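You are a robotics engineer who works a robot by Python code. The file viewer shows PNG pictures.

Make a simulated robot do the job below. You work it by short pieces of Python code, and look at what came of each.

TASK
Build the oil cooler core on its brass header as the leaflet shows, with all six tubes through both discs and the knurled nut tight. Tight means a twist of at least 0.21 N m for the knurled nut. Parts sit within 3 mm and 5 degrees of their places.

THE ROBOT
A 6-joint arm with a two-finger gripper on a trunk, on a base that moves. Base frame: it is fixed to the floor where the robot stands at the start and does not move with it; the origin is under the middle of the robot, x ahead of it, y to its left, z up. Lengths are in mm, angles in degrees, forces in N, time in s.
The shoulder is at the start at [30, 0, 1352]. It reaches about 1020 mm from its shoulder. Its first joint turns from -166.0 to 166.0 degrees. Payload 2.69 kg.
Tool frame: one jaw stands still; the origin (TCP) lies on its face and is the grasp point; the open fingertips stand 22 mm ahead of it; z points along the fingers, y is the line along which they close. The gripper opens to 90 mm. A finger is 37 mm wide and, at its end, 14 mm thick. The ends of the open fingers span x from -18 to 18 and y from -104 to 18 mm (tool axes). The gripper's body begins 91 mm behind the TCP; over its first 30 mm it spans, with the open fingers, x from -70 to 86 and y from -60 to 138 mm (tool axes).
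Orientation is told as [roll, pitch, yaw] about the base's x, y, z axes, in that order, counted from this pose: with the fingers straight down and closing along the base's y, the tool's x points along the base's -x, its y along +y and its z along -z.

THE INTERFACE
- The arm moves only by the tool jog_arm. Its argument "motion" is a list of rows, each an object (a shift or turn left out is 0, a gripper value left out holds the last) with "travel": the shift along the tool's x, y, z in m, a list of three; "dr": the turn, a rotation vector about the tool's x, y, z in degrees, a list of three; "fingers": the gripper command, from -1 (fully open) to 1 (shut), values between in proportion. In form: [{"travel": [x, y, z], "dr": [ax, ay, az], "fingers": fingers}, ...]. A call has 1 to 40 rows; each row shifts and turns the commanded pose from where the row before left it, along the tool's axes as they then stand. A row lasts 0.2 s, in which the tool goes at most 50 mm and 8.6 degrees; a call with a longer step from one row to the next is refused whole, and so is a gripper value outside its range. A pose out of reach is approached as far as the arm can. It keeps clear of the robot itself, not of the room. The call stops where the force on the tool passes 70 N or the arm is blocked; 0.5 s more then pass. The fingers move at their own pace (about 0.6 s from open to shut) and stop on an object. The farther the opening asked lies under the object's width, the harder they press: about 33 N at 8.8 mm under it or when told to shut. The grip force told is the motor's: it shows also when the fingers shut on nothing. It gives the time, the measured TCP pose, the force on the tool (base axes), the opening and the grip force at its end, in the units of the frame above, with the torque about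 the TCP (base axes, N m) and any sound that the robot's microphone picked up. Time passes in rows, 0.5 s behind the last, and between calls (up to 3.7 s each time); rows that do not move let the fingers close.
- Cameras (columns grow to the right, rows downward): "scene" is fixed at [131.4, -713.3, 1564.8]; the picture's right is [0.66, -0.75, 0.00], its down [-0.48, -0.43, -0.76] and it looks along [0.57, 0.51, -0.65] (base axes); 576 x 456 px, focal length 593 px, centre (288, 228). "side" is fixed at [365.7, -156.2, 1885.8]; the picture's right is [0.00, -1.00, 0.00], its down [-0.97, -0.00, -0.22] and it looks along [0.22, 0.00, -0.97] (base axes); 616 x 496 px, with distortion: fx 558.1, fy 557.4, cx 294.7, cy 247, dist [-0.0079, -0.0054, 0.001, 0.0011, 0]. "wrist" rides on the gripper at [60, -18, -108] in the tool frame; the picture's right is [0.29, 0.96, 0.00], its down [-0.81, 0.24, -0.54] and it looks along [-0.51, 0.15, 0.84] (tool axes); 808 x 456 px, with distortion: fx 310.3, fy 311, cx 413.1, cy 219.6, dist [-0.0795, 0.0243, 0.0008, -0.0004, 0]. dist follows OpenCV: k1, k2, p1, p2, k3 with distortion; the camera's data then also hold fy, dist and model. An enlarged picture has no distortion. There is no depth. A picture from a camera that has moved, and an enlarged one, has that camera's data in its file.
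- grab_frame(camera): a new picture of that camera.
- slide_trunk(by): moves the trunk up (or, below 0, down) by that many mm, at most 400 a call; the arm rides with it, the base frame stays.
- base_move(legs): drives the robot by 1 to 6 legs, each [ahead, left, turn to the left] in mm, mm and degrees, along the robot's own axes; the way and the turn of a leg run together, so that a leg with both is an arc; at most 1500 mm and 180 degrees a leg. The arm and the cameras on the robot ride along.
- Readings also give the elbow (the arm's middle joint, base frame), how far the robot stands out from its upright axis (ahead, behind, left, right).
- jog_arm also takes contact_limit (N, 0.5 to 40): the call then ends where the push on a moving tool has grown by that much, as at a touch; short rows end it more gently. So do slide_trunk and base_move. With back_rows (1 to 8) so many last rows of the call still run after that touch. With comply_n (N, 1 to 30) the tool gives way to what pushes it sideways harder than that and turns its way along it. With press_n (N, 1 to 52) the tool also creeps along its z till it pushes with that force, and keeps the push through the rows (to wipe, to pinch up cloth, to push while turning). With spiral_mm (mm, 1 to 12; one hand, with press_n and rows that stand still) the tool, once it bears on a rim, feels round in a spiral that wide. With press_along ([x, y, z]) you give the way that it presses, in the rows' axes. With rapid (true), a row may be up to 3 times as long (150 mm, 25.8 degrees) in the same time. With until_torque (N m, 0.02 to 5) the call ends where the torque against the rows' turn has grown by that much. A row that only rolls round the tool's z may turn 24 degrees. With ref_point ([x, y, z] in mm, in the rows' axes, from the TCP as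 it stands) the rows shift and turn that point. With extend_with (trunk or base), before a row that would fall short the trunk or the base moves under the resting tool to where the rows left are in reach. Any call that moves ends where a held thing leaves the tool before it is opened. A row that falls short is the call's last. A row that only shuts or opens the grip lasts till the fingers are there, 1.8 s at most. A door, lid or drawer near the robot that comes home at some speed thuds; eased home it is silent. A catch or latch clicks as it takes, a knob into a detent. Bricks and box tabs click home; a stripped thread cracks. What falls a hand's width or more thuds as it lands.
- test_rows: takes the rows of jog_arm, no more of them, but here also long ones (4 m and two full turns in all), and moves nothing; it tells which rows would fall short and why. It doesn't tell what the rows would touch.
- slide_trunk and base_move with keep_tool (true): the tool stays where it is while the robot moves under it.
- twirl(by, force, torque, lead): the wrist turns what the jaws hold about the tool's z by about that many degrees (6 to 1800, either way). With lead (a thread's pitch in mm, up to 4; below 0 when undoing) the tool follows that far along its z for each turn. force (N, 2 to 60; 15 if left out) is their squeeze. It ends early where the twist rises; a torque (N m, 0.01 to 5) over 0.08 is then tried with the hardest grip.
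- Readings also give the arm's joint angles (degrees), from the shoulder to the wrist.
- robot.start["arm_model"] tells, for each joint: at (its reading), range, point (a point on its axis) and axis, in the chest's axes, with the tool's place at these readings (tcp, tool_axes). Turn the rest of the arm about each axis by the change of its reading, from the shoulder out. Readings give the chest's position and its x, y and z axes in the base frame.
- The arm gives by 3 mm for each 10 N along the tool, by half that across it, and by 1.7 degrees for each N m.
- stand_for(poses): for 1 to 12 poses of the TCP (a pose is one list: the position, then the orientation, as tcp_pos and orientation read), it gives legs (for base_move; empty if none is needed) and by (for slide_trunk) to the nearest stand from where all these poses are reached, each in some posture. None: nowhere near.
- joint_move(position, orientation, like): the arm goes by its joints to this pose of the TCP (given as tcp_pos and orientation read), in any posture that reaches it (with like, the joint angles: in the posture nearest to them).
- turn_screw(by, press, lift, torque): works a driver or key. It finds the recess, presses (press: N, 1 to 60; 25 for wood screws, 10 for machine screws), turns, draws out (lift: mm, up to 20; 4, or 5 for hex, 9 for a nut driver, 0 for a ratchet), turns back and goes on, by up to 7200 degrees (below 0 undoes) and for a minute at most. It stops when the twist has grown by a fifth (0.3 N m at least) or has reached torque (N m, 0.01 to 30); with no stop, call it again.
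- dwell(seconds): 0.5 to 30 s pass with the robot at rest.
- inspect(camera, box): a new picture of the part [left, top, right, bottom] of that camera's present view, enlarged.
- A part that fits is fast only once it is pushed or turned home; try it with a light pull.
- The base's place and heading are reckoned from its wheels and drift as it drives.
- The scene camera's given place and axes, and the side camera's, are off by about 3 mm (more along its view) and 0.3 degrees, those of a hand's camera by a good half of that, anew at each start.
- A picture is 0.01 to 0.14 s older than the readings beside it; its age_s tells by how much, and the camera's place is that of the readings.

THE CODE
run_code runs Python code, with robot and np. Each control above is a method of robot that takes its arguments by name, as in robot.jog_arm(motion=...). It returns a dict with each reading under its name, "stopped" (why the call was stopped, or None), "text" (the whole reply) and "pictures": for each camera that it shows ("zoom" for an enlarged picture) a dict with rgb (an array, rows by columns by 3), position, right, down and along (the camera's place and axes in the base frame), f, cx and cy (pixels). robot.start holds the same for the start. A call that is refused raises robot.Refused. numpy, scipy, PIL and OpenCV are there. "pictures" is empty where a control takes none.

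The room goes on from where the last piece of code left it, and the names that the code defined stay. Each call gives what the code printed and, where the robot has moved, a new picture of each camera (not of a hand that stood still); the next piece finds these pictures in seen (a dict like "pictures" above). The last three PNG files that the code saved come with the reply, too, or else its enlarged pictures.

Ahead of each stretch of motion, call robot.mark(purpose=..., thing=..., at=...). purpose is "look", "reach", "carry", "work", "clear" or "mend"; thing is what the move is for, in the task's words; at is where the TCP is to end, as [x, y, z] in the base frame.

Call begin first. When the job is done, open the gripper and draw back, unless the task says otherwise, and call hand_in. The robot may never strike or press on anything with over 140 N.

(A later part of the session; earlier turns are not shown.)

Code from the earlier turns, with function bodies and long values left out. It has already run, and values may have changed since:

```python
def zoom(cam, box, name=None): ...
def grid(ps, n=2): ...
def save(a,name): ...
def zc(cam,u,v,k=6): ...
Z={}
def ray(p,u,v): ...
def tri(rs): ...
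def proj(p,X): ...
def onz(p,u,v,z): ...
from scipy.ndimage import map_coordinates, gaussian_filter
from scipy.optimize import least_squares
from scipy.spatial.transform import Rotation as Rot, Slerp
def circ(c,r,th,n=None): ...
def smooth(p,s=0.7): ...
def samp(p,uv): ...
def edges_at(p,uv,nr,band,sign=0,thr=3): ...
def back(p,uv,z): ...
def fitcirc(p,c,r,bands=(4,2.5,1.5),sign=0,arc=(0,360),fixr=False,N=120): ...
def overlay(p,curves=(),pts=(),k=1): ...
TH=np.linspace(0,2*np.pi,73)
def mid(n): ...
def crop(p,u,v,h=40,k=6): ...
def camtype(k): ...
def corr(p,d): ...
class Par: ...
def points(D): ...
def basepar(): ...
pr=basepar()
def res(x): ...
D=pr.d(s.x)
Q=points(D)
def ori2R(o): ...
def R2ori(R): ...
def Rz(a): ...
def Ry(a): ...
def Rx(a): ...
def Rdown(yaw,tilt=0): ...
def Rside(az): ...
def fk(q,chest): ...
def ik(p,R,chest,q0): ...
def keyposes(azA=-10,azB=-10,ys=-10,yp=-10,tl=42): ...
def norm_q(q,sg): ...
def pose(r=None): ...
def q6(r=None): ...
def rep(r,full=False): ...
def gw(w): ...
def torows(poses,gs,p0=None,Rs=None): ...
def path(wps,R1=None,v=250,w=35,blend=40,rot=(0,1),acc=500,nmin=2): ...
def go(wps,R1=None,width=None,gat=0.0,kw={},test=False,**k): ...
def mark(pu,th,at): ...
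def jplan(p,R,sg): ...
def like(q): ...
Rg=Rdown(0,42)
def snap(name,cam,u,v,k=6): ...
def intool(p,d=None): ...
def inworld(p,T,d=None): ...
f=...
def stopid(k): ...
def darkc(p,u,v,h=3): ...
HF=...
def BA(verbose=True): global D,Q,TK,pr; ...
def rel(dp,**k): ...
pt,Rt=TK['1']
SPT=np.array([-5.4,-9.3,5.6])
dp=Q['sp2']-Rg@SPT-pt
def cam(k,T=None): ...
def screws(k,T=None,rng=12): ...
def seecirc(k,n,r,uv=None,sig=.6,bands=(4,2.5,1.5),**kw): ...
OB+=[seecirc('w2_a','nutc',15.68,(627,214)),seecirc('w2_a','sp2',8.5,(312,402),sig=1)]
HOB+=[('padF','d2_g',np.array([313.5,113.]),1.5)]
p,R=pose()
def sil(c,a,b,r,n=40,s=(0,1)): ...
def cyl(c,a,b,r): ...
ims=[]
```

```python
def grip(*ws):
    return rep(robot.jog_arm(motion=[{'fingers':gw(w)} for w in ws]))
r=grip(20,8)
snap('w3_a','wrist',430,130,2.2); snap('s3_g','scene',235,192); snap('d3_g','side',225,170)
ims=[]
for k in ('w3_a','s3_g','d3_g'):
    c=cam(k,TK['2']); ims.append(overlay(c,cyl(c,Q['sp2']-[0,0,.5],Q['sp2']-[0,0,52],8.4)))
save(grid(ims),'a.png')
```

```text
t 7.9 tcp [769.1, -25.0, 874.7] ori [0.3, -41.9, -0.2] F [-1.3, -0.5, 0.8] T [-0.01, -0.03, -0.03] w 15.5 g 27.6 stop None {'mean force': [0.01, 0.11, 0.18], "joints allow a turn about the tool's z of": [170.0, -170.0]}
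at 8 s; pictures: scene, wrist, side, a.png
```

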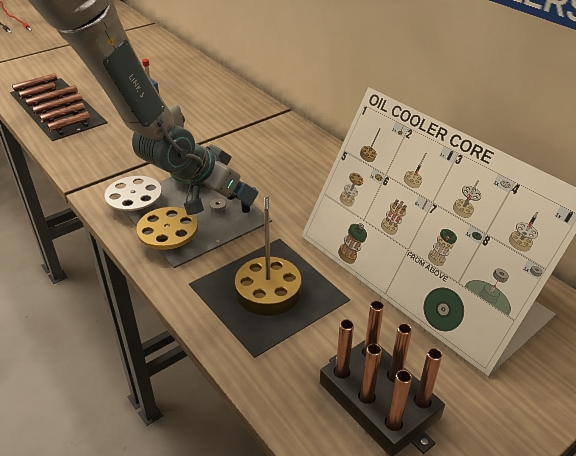

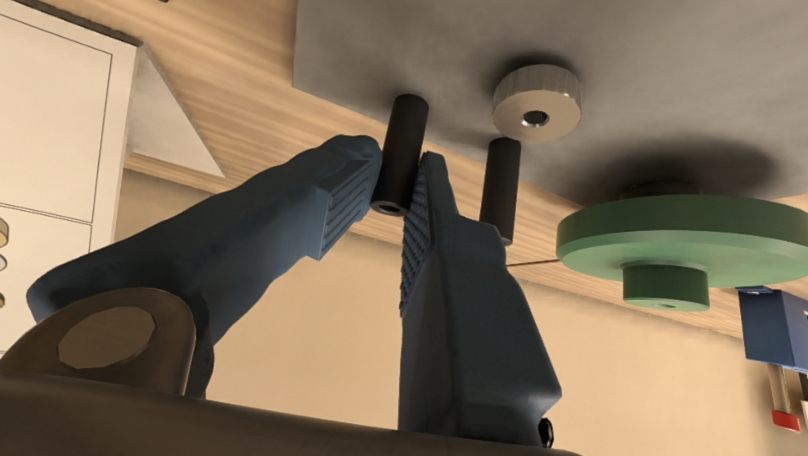

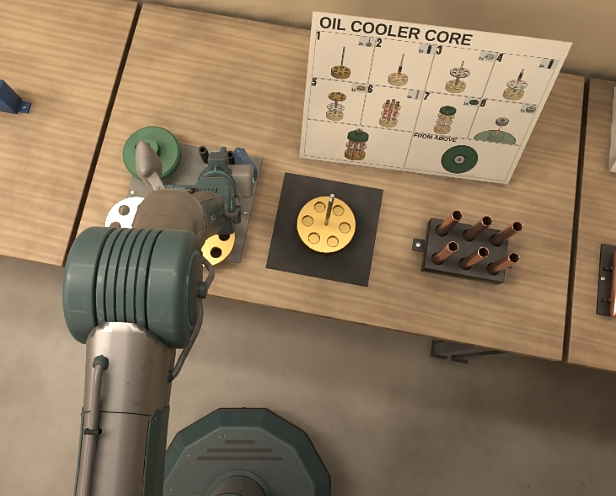

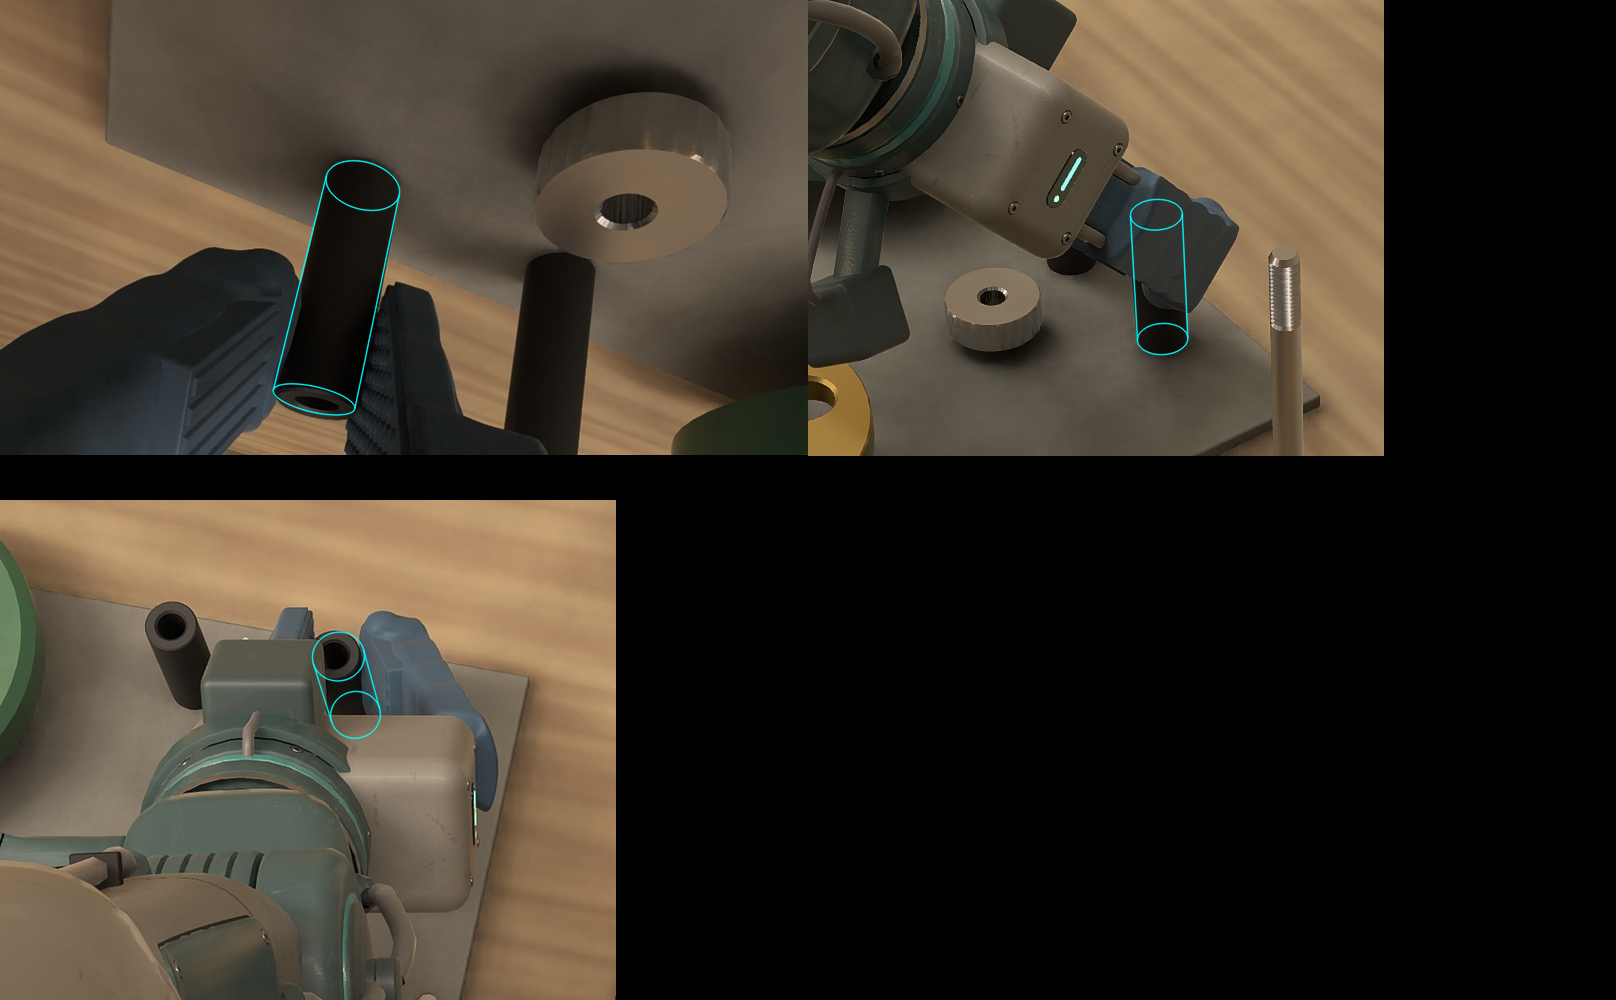

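```python
SPT=np.array([-6.8,-8.4,5.2]); LS=52.5
Rp=Rdown(-19,42)
tgt=Q['rodtop']+[0,0,8+LS]-Rp@SPT
p,R=pose()
mark('carry','first spacer',Q['headc']+[0,0,LS]-Rp@SPT)
r=go([p+[0,0,110],tgt+[35,50,22],tgt],Rp,blend=[70,35],width=6)
def snapat(name,camn,X,k=6):
    full=dict(robot.start['pictures'][camn])
    c=inworld(full,pose(),D['wrist']) if camn=='wrist' else corr(full,D[camn])
    u,v=proj(c,X)[0]; return snap(name,camn,u,v,k)
p,R=pose()
snapat('w4_a','wrist',Q['rodtop']+[0,0,15],2); snapat('s4_g','scene',p+R@[0,-60,-112]); snapat('s4_r','scene',Q['rodtop']+[0,0,10]); snapat('d4_g','side',Q['rodtop'])
save(grid([Z[k]['rgb'] for k in ('w4_a','s4_g','s4_r','d4_g')]),'a.png')
```

```text
t 11.0 tcp [642.1, -206.2, 1088.3] ori [-0.4, -42.0, -18.8] F [0.9, 0.2, -0.8] T [-0.03, 0.01, -0.01] w 15.5 g 26.8 stop None {"joints allow a turn about the tool's z of": [170.0, -170.0]}
at 11 s; pictures: scene, wrist, side, a.png
```

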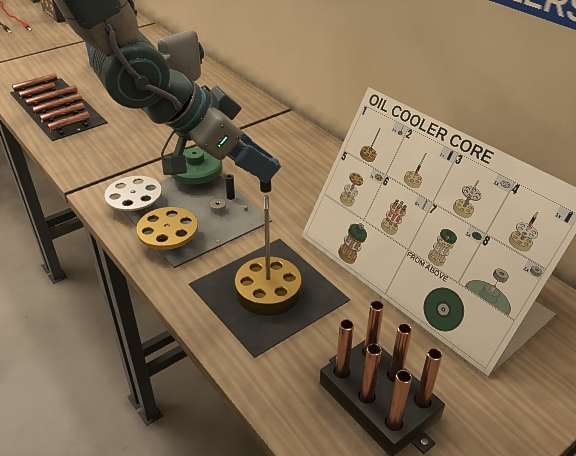

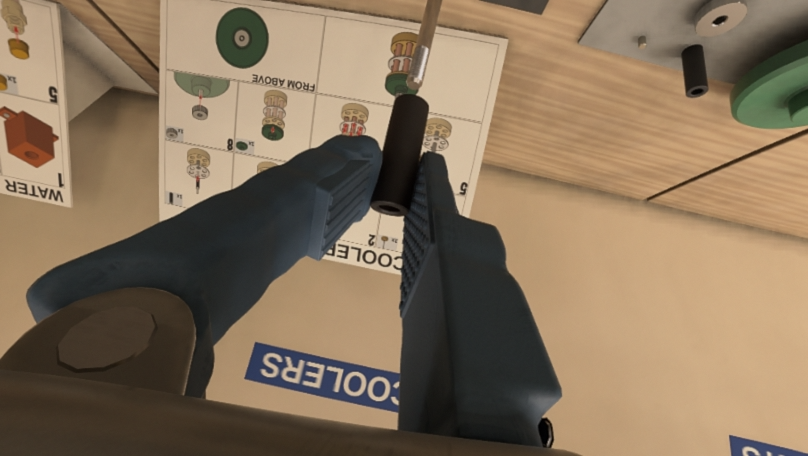

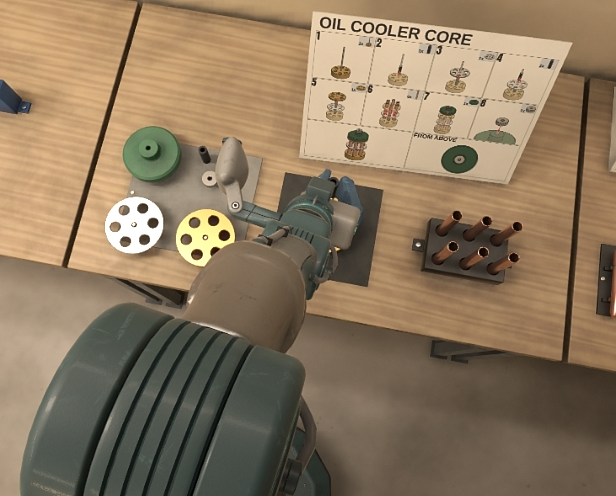

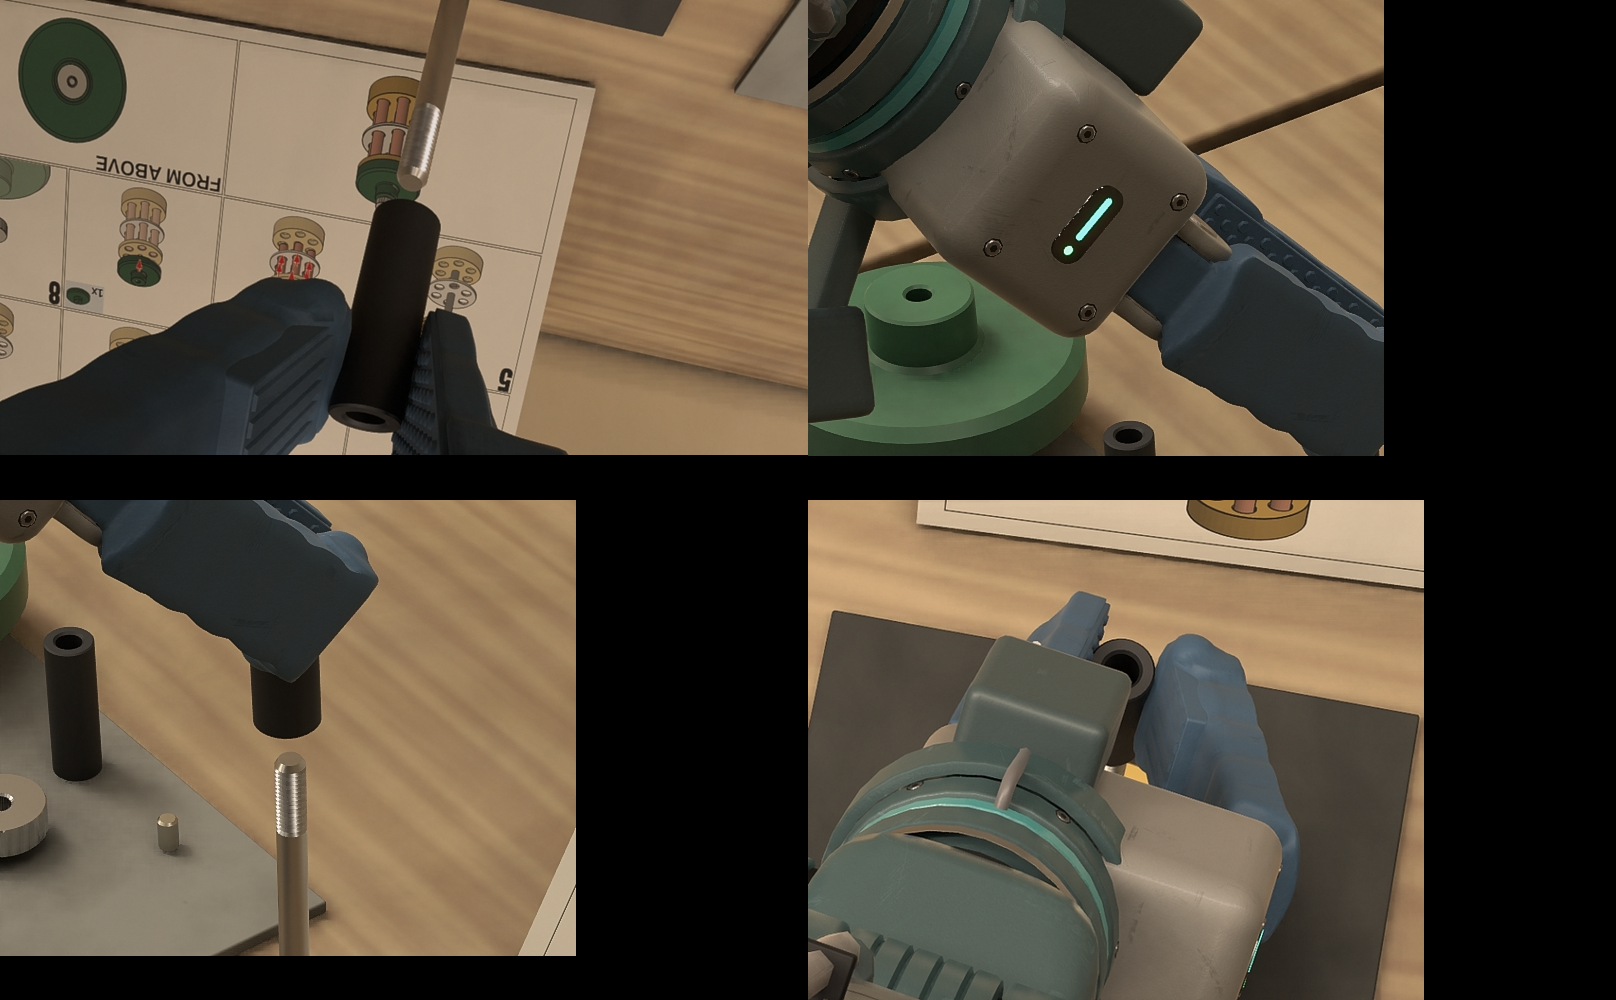

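```python
def efit(model,x0,sig,bands=(6,3,2,1.5),extra=None,es=0.8,show=True):
    x0=np.array(x0,float); x=x0.copy(); sig=np.array(sig,float)
    for band in bands:
        E=[]
        for c,X in model(x):
            uv=proj(c,X); tg=np.gradient(uv,axis=0); nr=np.stack([tg[:,1],-tg[:,0]],1); nr/=np.linalg.norm(nr,axis=1)[:,None]+1e-12
            e,ok=edges_at(c,uv,nr,band); E.append((e,nr,ok))
        def f(x):
            r=[np.sum((proj(c,X)-e)*nr,1)[ok]/es for (c,X),(e,nr,ok) in zip(model(x),E)]
            r=np.concatenate(r); r=np.sign(r)*np.sqrt(np.log1p(r*r))
            return np.concatenate([r]+([extra(x)] if extra else [])+[(x-x0)/sig])
        s=least_squares(f,x,x_scale='jac',diff_step=None); x=s.x
    if show:
        print('curves',[(int(ok.sum()),round(float(np.median(np.sum((proj(c,X)-e)*nr,1)[ok])),2) if ok.any() else None) for (c,X),(e,nr,ok) in zip(model(x),E)])
        print('x',x,'sd',np.sqrt(np.diag(np.linalg.inv(s.jac.T@s.jac))))
    return x
def Tmod(T,x): return (T[0]+x[:3],Rot.from_rotvec(np.radians(x[3:6])).as_matrix()@T[1])
def arcto(c,ctr,r,half,n=None,far=False,N=30):
    v=c['position']-ctr; nn=np.array([0,0,1.]) if n is None else np.array(n)/np.linalg.norm(n)
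    v=v-nn*(v@nn); v/=np.linalg.norm(v)
    if far: v=-v
    w=np.cross(nn,v); th=np.radians(np.linspace(-half,half,N) if np.isscalar(half) else np.linspace(*half,N))[:,None]
    return ctr+r*(np.cos(th)*v+np.sin(th)*w)
def screwres(obs,T): return np.concatenate([(proj(cam(k),T[0]+T[1]@D[n])[0]-uv)/0.3 for n,k,uv,s in obs])
def showfit(M,name='a.png',k=1,n=2):
    G={}
    for c,X in M: G.setdefault(id(c['rgb']),[c,[]])[1].append(X)
    save(grid([overlay(c,Xs,k=k) for c,Xs in G.values()],n),name)
snap('w4_b','wrist',700,60,4)
for k in Z: smooth(Z[k])
sc4=screws('s4_g',rng=16)
T0=pose(); x=least_squares(lambda x:np.r_[screwres(sc4,Tmod(T0,x)),x/np.array([1.5]*3+[.2]*3)],np.zeros(6)).x; print(x)
TK['4']=Tmod(T0,x)
M=[(cam('w4_b'),circ(Q['sp1'],8.4,TH)),(cam('w4_b'),circ(Q['nutc'],15.68,TH))]+[(cam('w4_a'),X) for X in cyl(cam('w4_a'),Q['rodtop']-[0,0,2],Q['rodtop']-[0,0,70],4)]
showfit(M,k=2,n=1)
```

```text
screws s4_g shift [-5. -4.] local [[0.3, 0.2], [-0.1, 0.1], [0.1, 0.2], [-0.5, -0.2]] score [0.32 0.32 0.33 0.3 ]
[-0.18  1.76  0.53  0.2   0.01  0.08]
at 11 s; pictures: a.png
```

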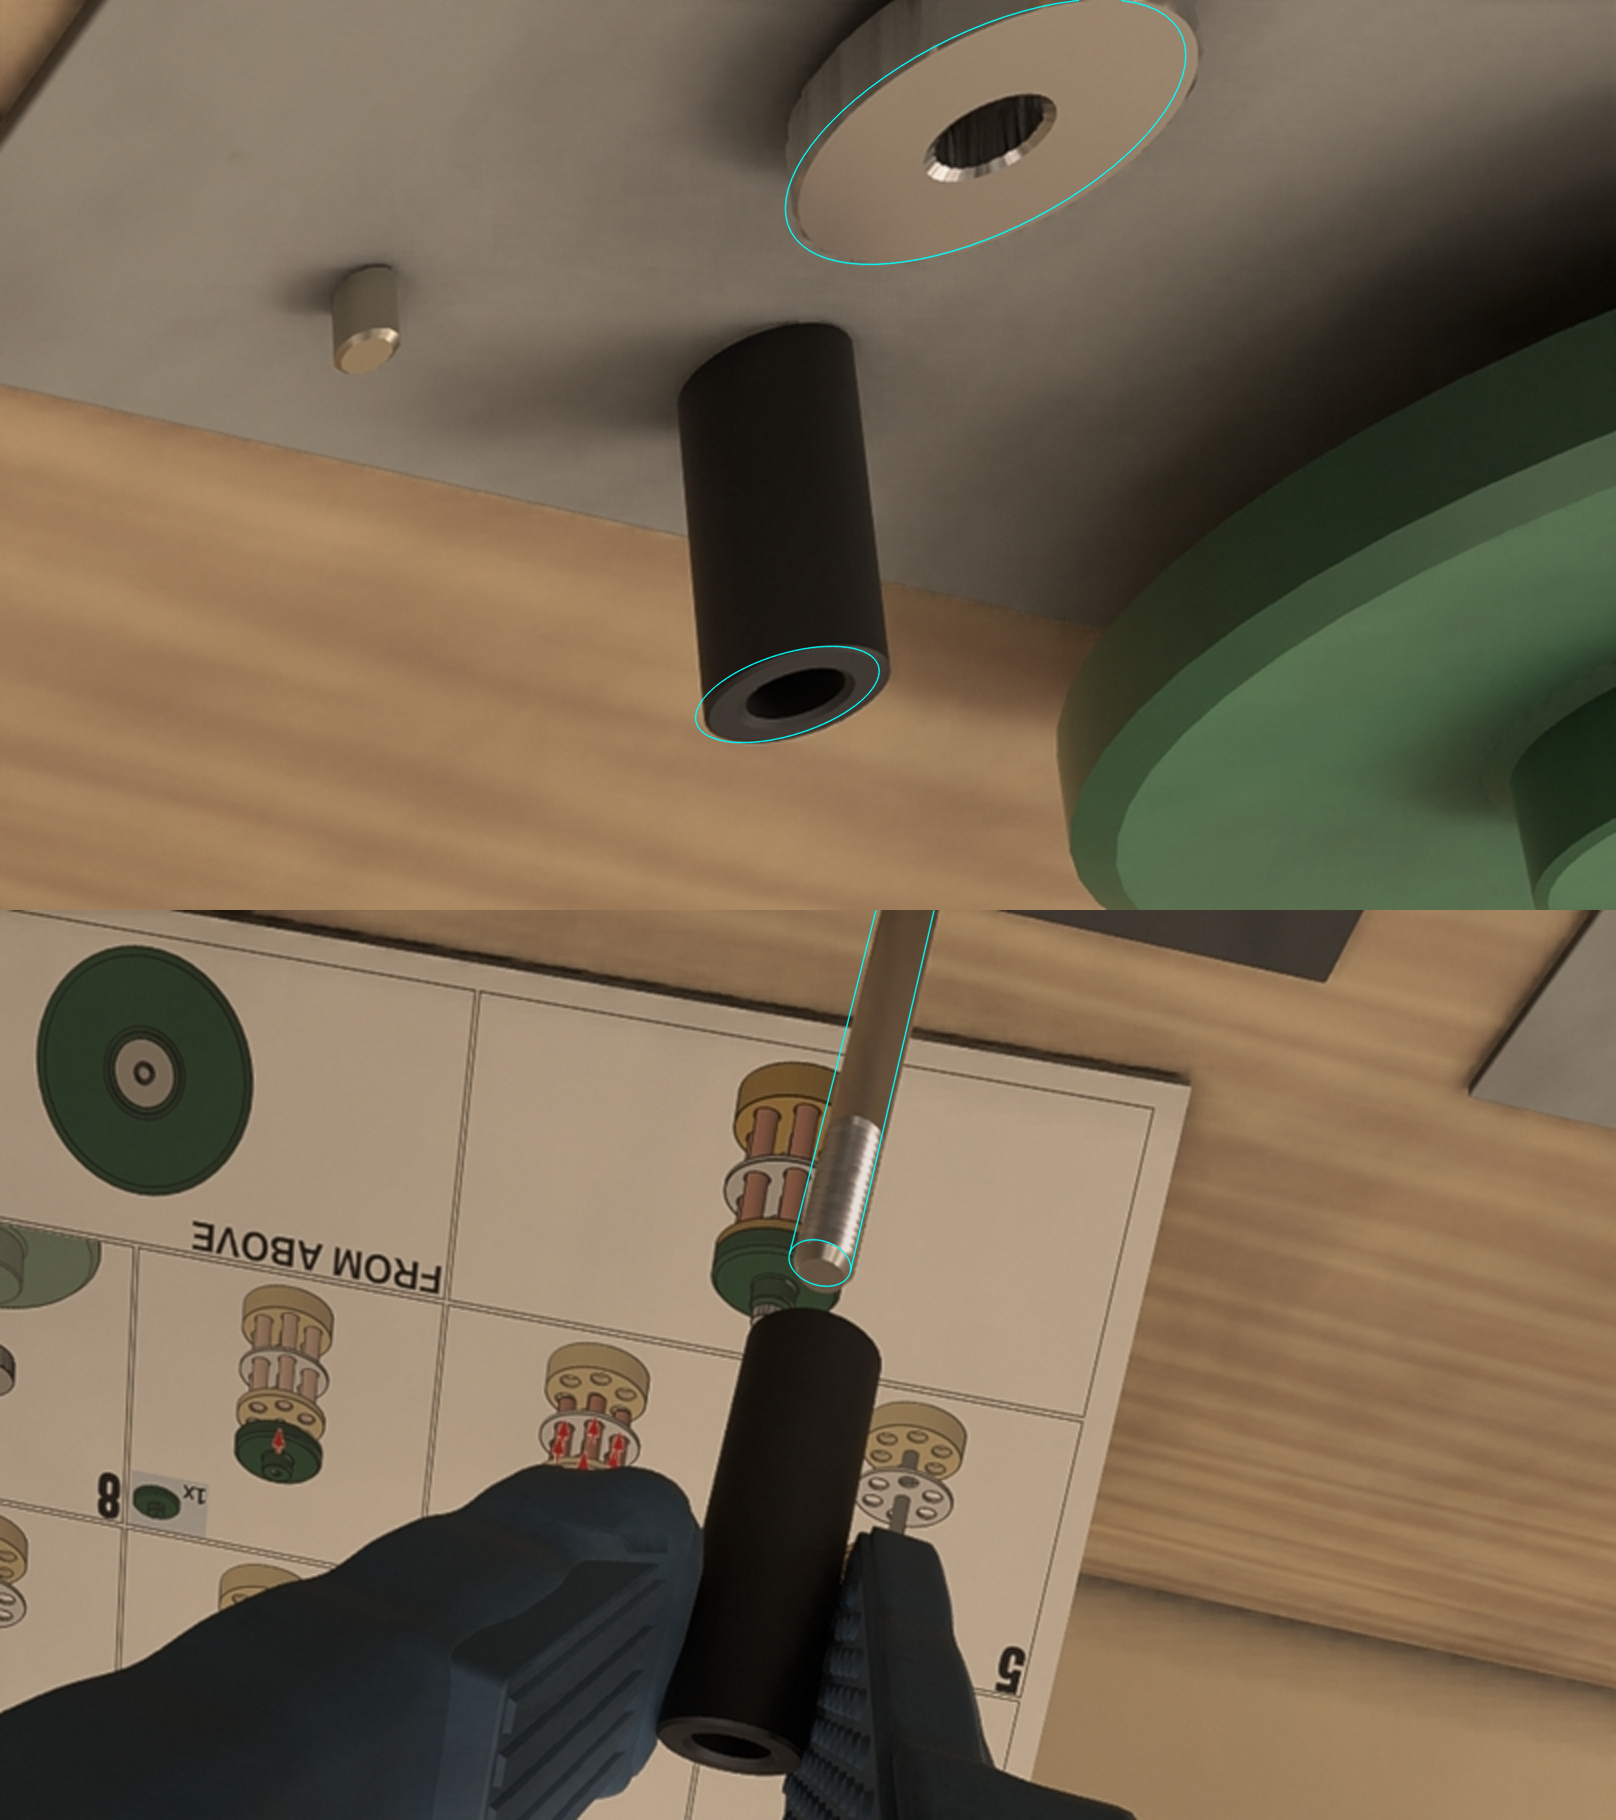

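```python
snapat('w4_r','wrist',Q['rodtop']-[0,0,3],6)
HOB+=sc4
OB+=[seecirc('w4_b','nutc',15.68,bands=(6,3,1.5)),seecirc('w4_b','sp1',8.5,bands=(6,3,1.5),sig=1),seecirc('w4_r','rodtop',2.9,bands=(6,4,2),sig=1)]
BA(False); print(D['T4'],D['wrist'])
T=TK['4']; top0=T[0]+T[1]@SPT
def spmodel(st,side=True):
    def m(x):
        a=x[:3]; b=np.array([x[3],x[4],x[2]-x[5]]); n=(a-b)/np.linalg.norm(a-b); r=x[6]
        cw,cs=CC['w'],CC['s']
        M=[(cw,X) for X in sil(cw,b,a,r,s=(0.03,0.42))]+[(cs,X) for X in sil(cs,b,a,r,s=(0.03,0.28))]
        M+=[(cw,arcto(cw,b+n*.4,r,75,n)),(cs,arcto(cs,b+n*.4,r,75,n)),(cw,arcto(cw,a-n*.3,r-.1,(-50,85),n,far=True))]
        if side: cd=CC['d']; M+=[(cd,arcto(cd,a-n*.4,r,60,n,far=True))]
        return M
    CC={'w':cam('w%s_a'%st),'s':cam('s%s_r'%st)}
    if side: CC['d']=cam('d%s_g'%st)
    for c in CC.values(): smooth(c)
    return m
m=spmodel(4); x=efit(m,[*top0,*top0[:2],52.5,8.4],[2,2,2,2,2,1,.3],bands=(8,4,2,1.5))
print('rod',Q['rodtop'],'top off',x[:2]-Q['rodtop'][:2],'bottom off',x[3:5]-Q['rodtop'][:2],'gap',x[2]-x[5]-Q['rodtop'][2])
c=cam('w4_r')
showfit(m(x)+[(c,circ(Q['rodtop'],2.9,TH))]+[(c,X) for X in sil(c,Q['rodtop'],Q['rodtop']-[0,0,30],4)])
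```

```text
w4_b nutc [-0.19  1.1   0.  ] 15.6 [494.74  69.13] 0.12 101
w4_b sp1 [-0.19  0.96  0.  ] 8.52 [397.65 347.66] 0.17 114
w4_r rodtop [-0.11  0.62  0.  ] 3.0 [380.62 253.87] 0.24 112
rms 0.2775735906330735
[-0.21  0.99  0.55  0.09 -0.03  0.02] [ 0.06  0.32  0.53 -0.01 -0.03  0.07]
curves [(40, -0.02), (40, 0.03), (40, 0.07), (40, -0.01), (30, 0.12), (30, -0.14), (29, 0.05), (29, 0.02)]
x [ 646.34 -215.88 1090.4   646.74 -216.97   53.2     8.47] sd [0.06 0.06 0.04 0.04 0.03 0.06 0.02]
rod [ 645.98 -218.28 1026.11] top off [0.36 2.4 ] bottom off [0.76 1.3 ] gap 11.082393630667866
at 11 s; pictures: a.png
```

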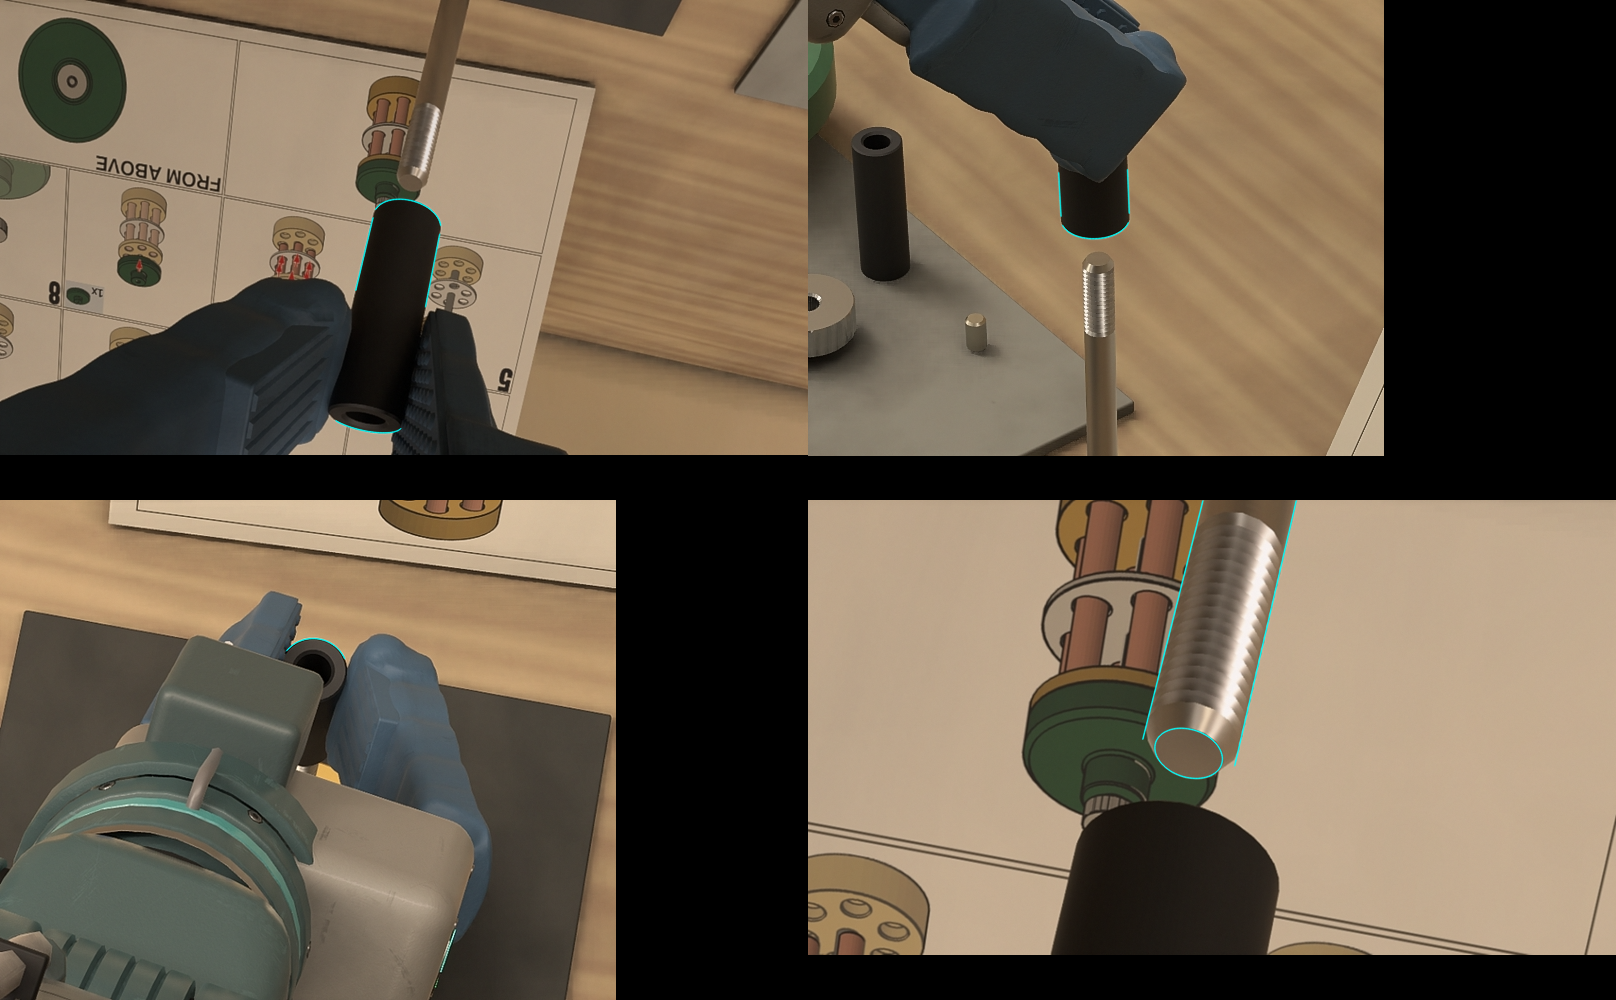

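```python
def rotbetween(a,b):
    a=np.array(a,float)/np.linalg.norm(a); b=np.array(b,float)/np.linalg.norm(b); v=np.cross(a,b); s=np.linalg.norm(v)
    return np.eye(3) if s<1e-9 else Rot.from_rotvec(v/s*np.arctan2(s,a@b)).as_matrix()
def steer(T,pt,dR,targets,kw={},g=None):
    """rows that turn the hand by dR (in the first row) and take the held point pt through targets; T is the hand's true pose"""
    ps=[(np.array(t)-dR@(pt-T[0]),dR@T[1]) for t in targets]
    return rep(robot.jog_arm(motion=torows(ps,[g]*len(ps),T[0],T[1]),**kw))
LS=53.0
a=x[:3]; b=np.array([x[3],x[4],x[2]-x[5]]); rt=Q['rodtop']
HELD=[T[1].T@(a-T[0]),T[1].T@(b-T[0])]; print(HELD)
r=steer(T,b,rotbetween(a-b,[0,0,1]),[rt+[0,0,h] for h in (8,4,0,-5,-10,-15,-20,-25)],kw=dict(contact_limit=5))
def look_sp(st):
    p,R=pose(); b=p+R@HELD[1]
    snapat('w%s_a'%st,'wrist',b+[0,0,5],2); snapat('s%s_g'%st,'scene',p+R@[0,-60,-112]); snapat('s%s_r'%st,'scene',b); snapat('d%s_g'%st,'side',b)
    sc=screws('s%s_g'%st,rng=16); T0=pose(); smooth(Z['w%s_a'%st]); cs=cam('s%s_r'%st); smooth(cs)
    x=least_squares(lambda x:np.r_[screwres(sc,Tmod(T0,x)),x/np.array([1.5]*3+[.2]*3)],np.zeros(6)).x
    def m(x):
        T=Tmod(T0,x); c=cam('w%s_a'%st,T); a_,b_=T[0]+T[1]@HELD[0],T[0]+T[1]@HELD[1]
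        z1=min(b[2]-10,rt[2]-3)
        return [(c,X) for X in sil(c,[*rt[:2],z1],[*rt[:2],z1-40],3.95)]+[(cs,X) for X in sil(cs,b_,a_,8.47,s=(0.03,0.28))]
    x=efit(m,x,[1.5]*3+[.2]*3,extra=lambda x:screwres(sc,Tmod(T0,x)))
    T=TK[str(st)]=Tmod(T0,x); print('top',T[0]+T[1]@HELD[0]-rt,'bottom',T[0]+T[1]@HELD[1]-rt); showfit(m(x)); return T
T=look_sp(5)
```

```text
[array([-6.73, -8.64,  4.02]), array([28.33, -9.35, 44.05])]
t 13.0 tcp [640.2, -207.6, 1052.7] ori [0.9, -41.3, -19.6] F [0.0, 0.1, -0.3] T [0.01, -0.02, 0.0] w 15.5 g 27.2 stop None {"joints allow a turn about the tool's z of": [170.0, -170.0]}
screws s5_g shift [3. 0.] local [[0.0, 0.1], [-0.1, -0.1], [0.1, 0.0], [-0.1, -0.3]] score [0.31 0.31 0.34 0.32]
curves [(39, 0.0), (39, 0.01), (40, 0.15), (40, -0.06)]
x [ 0.54 -0.24  0.21  0.12 -0.09  0.03] sd [0.11 0.12 0.36 0.08 0.08 0.08]
top [-0.77 -0.26 28.11] bottom [ -0.64  -0.26 -25.11]
at 13 s; pictures: scene, wrist, side, a.png
```

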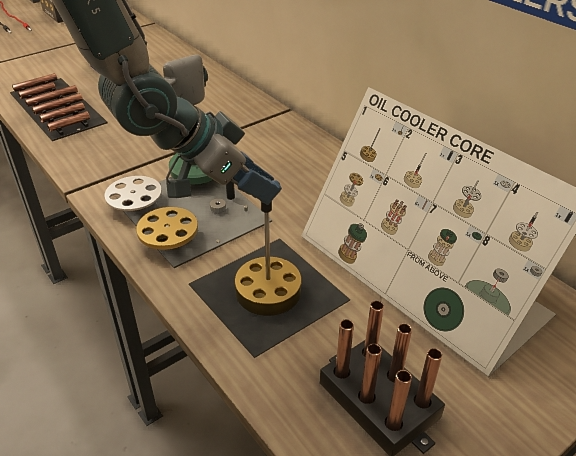

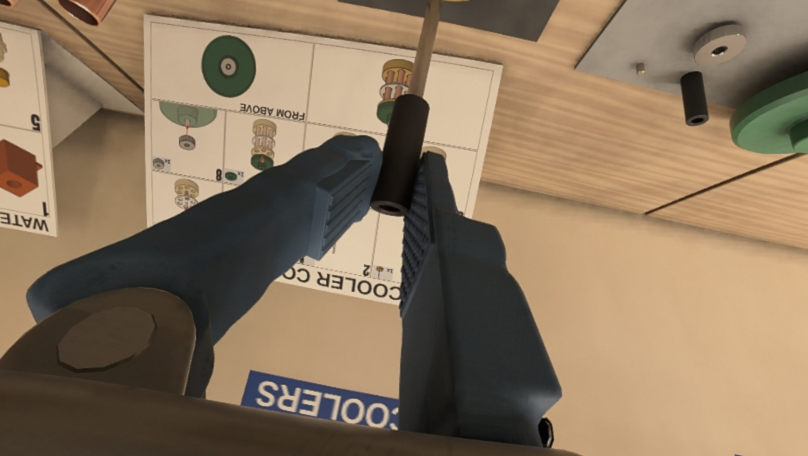

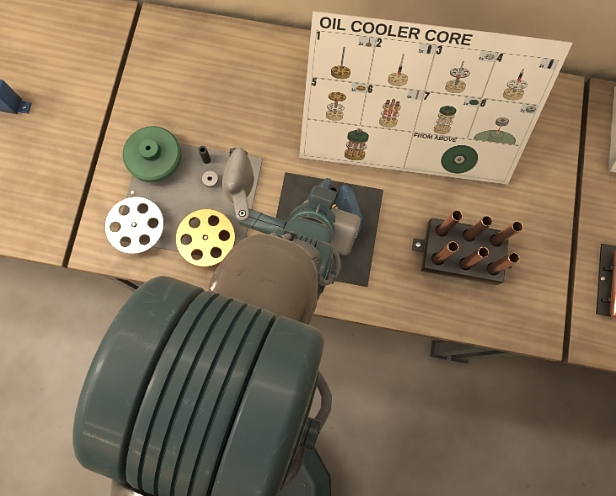

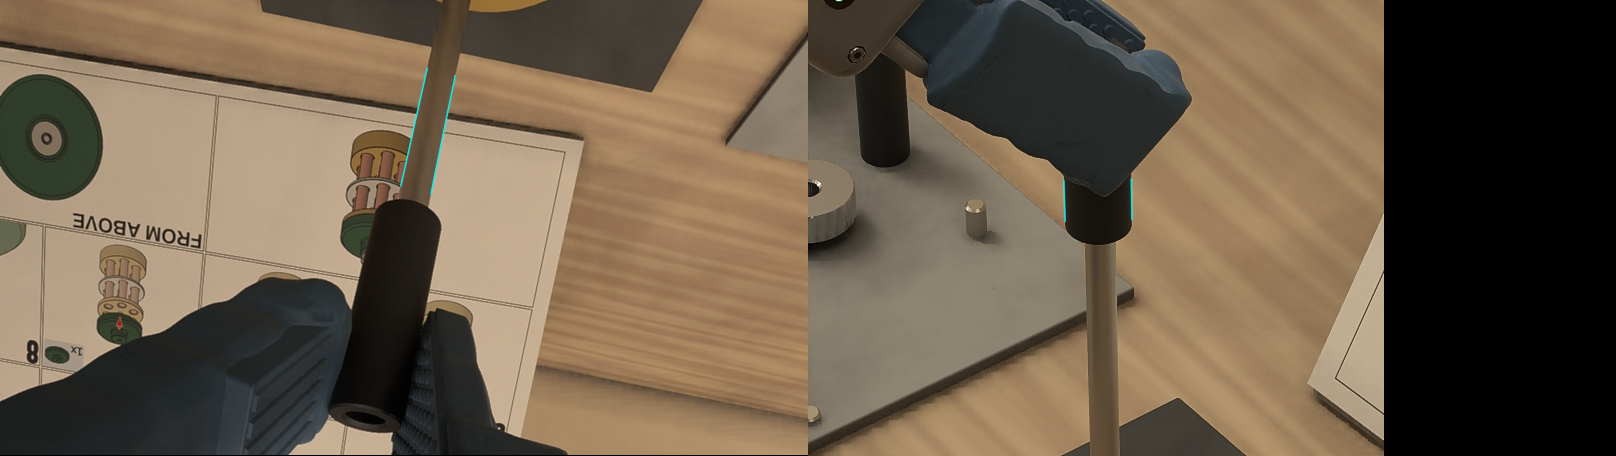

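```python
b=T[0]+T[1]@HELD[1]; hz=Q['headc'][2]
zs=np.linspace(b[2],hz+0.8,31)[1:]
r=steer(T,b,np.eye(3),[[*rt[:2],z] for z in zs],kw=dict(contact_limit=7))
p,R=pose(); snapat('s6_g','scene',p+R@[0,-60,-112]); snapat('s6_r','scene',Q['headc']+[0,0,10]); snapat('w6_a','wrist',Q['headc'],2)
save(grid([Z[k]['rgb'] for k in ('w6_a','s6_g','s6_r')]),'a.png')
```

```text
t 19.3 tcp [640.3, -207.4, 902.2] ori [1.0, -41.2, -19.5] F [3.0, 1.4, 0.9] T [-0.05, 0.01, 0.07] w 15.5 g 26.4 stop None {"joints allow a turn about the tool's z of": [170.0, -170.0]}
at 19 s; pictures: scene, wrist, side, a.png
```

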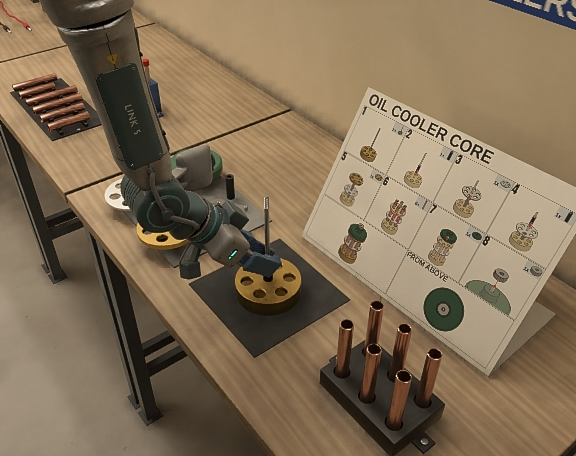

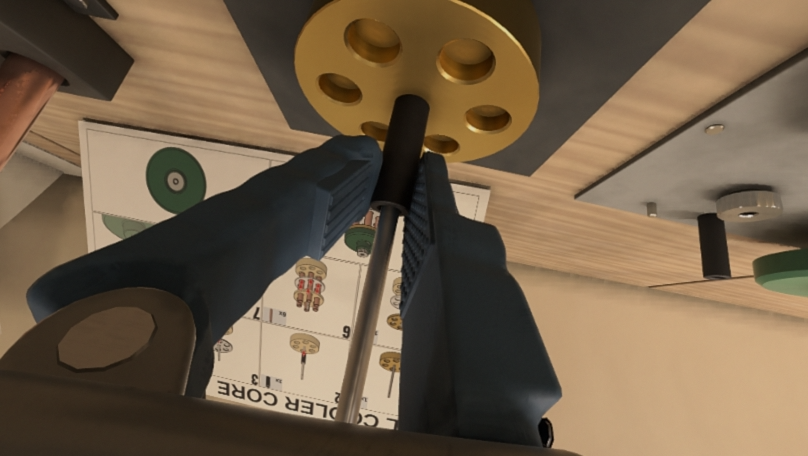

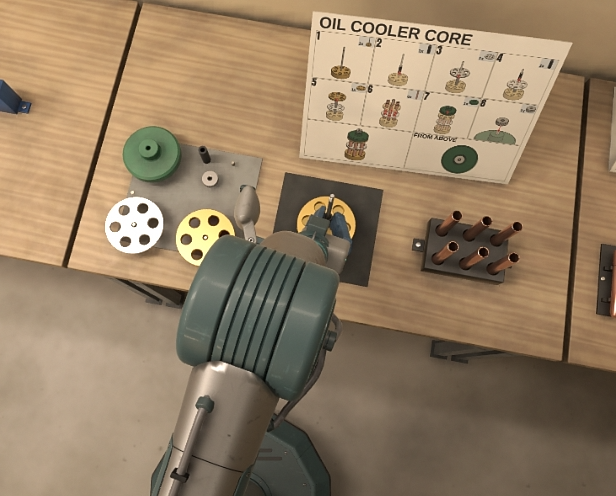

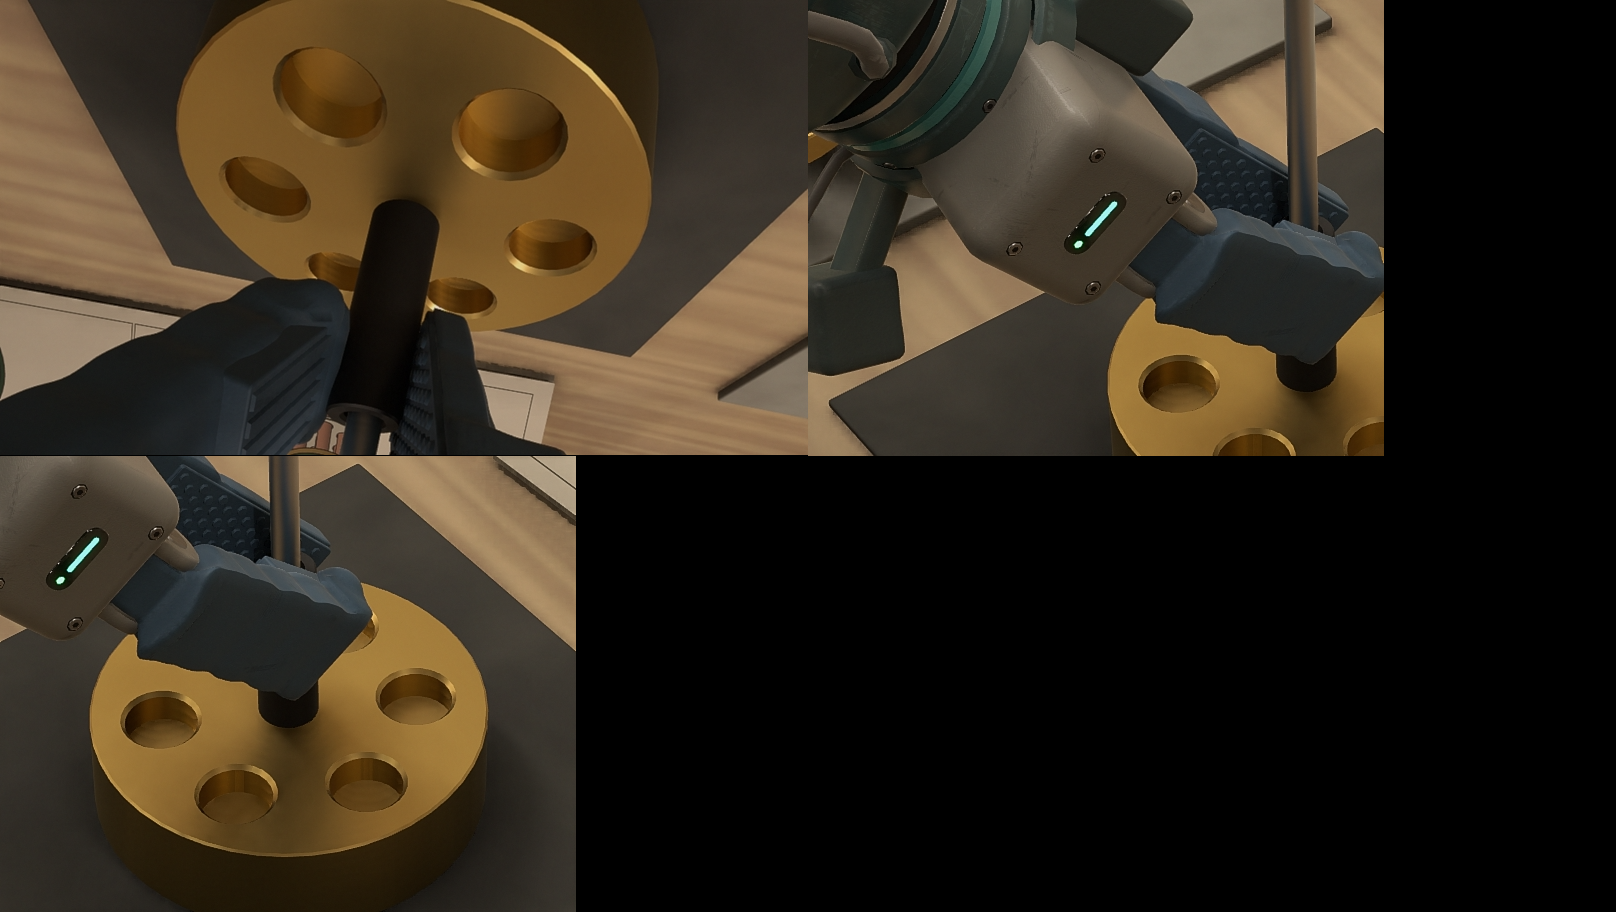

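```python
HOB+=screws('s6_g')
for n in ('h1','h4','h5','h6'): OB.append(seecirc('w6_a',n,11.45,bands=(8,4,2,1.5),sig=.4))
snapat('w6_b','wrist',Q['nutc'],4); OB.append(seecirc('w6_b','nutc',15.68,bands=(8,4,2,1.5),sig=1))
BA(False); print(D['T6'],D['wrist'],D['head'],D['alu'],D['brass']); T=TK['6']; print('bottom',T[0]+T[1]@HELD[1]-Q['headc'])
snap('d6_b','side',265,222,5); snap('s6_b','scene',195,190,4); snap('d6_f','side',325,222,6); snap('w6_f','wrist',300,270,1.35)
ims=[]
def toolbox(T,x,y,z):
    V=[[np.array([a,b,c]) for c in z] for a in x for b in y]
    E=[np.array(v) for v in V]+[np.array([[x[0],y[0],c],[x[1],y[0],c],[x[1],y[1],c],[x[0],y[1],c],[x[0],y[0],c]]) for c in z]
    return [T[0]+e@T[1].T for e in E]
for k in ('d6_b','s6_b','d6_f'): ims.append(overlay(cam(k),toolbox(T,(-70,-20),(95,138),(-91,-121)),k=1.5))
ims.append(Z['w6_f']['rgb'])
save(grid(ims),'a.png')
```

```text
screws s6_g shift [ 1. -3.] local [[0.1, -0.2], [0.2, -0.3], [0.2, 0.1], [0.4, -0.1]] score [0.32 0.3  0.35 0.32]
w6_a h1 [-2.65  0.66  0.  ] 11.25 [549.28 250.  ] 0.22 114
w6_a h4 [-2.37  1.67  0.  ] 11.25 [265.46 192.12] 0.21 116
w6_a h5 [-1.96  1.24  0.  ] 11.27 [330.44 101.72] 0.2 113
w6_a h6 [-2.08  0.73  0.  ] 11.27 [508.66 138.79] 0.19 111
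w6_b nutc [-3.76 -1.31  0.  ] 15.38 [575.59 222.27] 0.38 100
rms 0.2734586637699959
[ 0.47 -0.46  1.03 -0.08 -0.16 -0.1 ] [ 0.09  0.33  0.68 -0.01 -0.04  0.07] [ 645.97 -218.14  850.66   79.31] [644.13 150.02 852.5   96.29] [617.97  11.8  857.69  96.3 ]
bottom [-0.59 -0.5   0.68]
at 19 s; pictures: a.png
```

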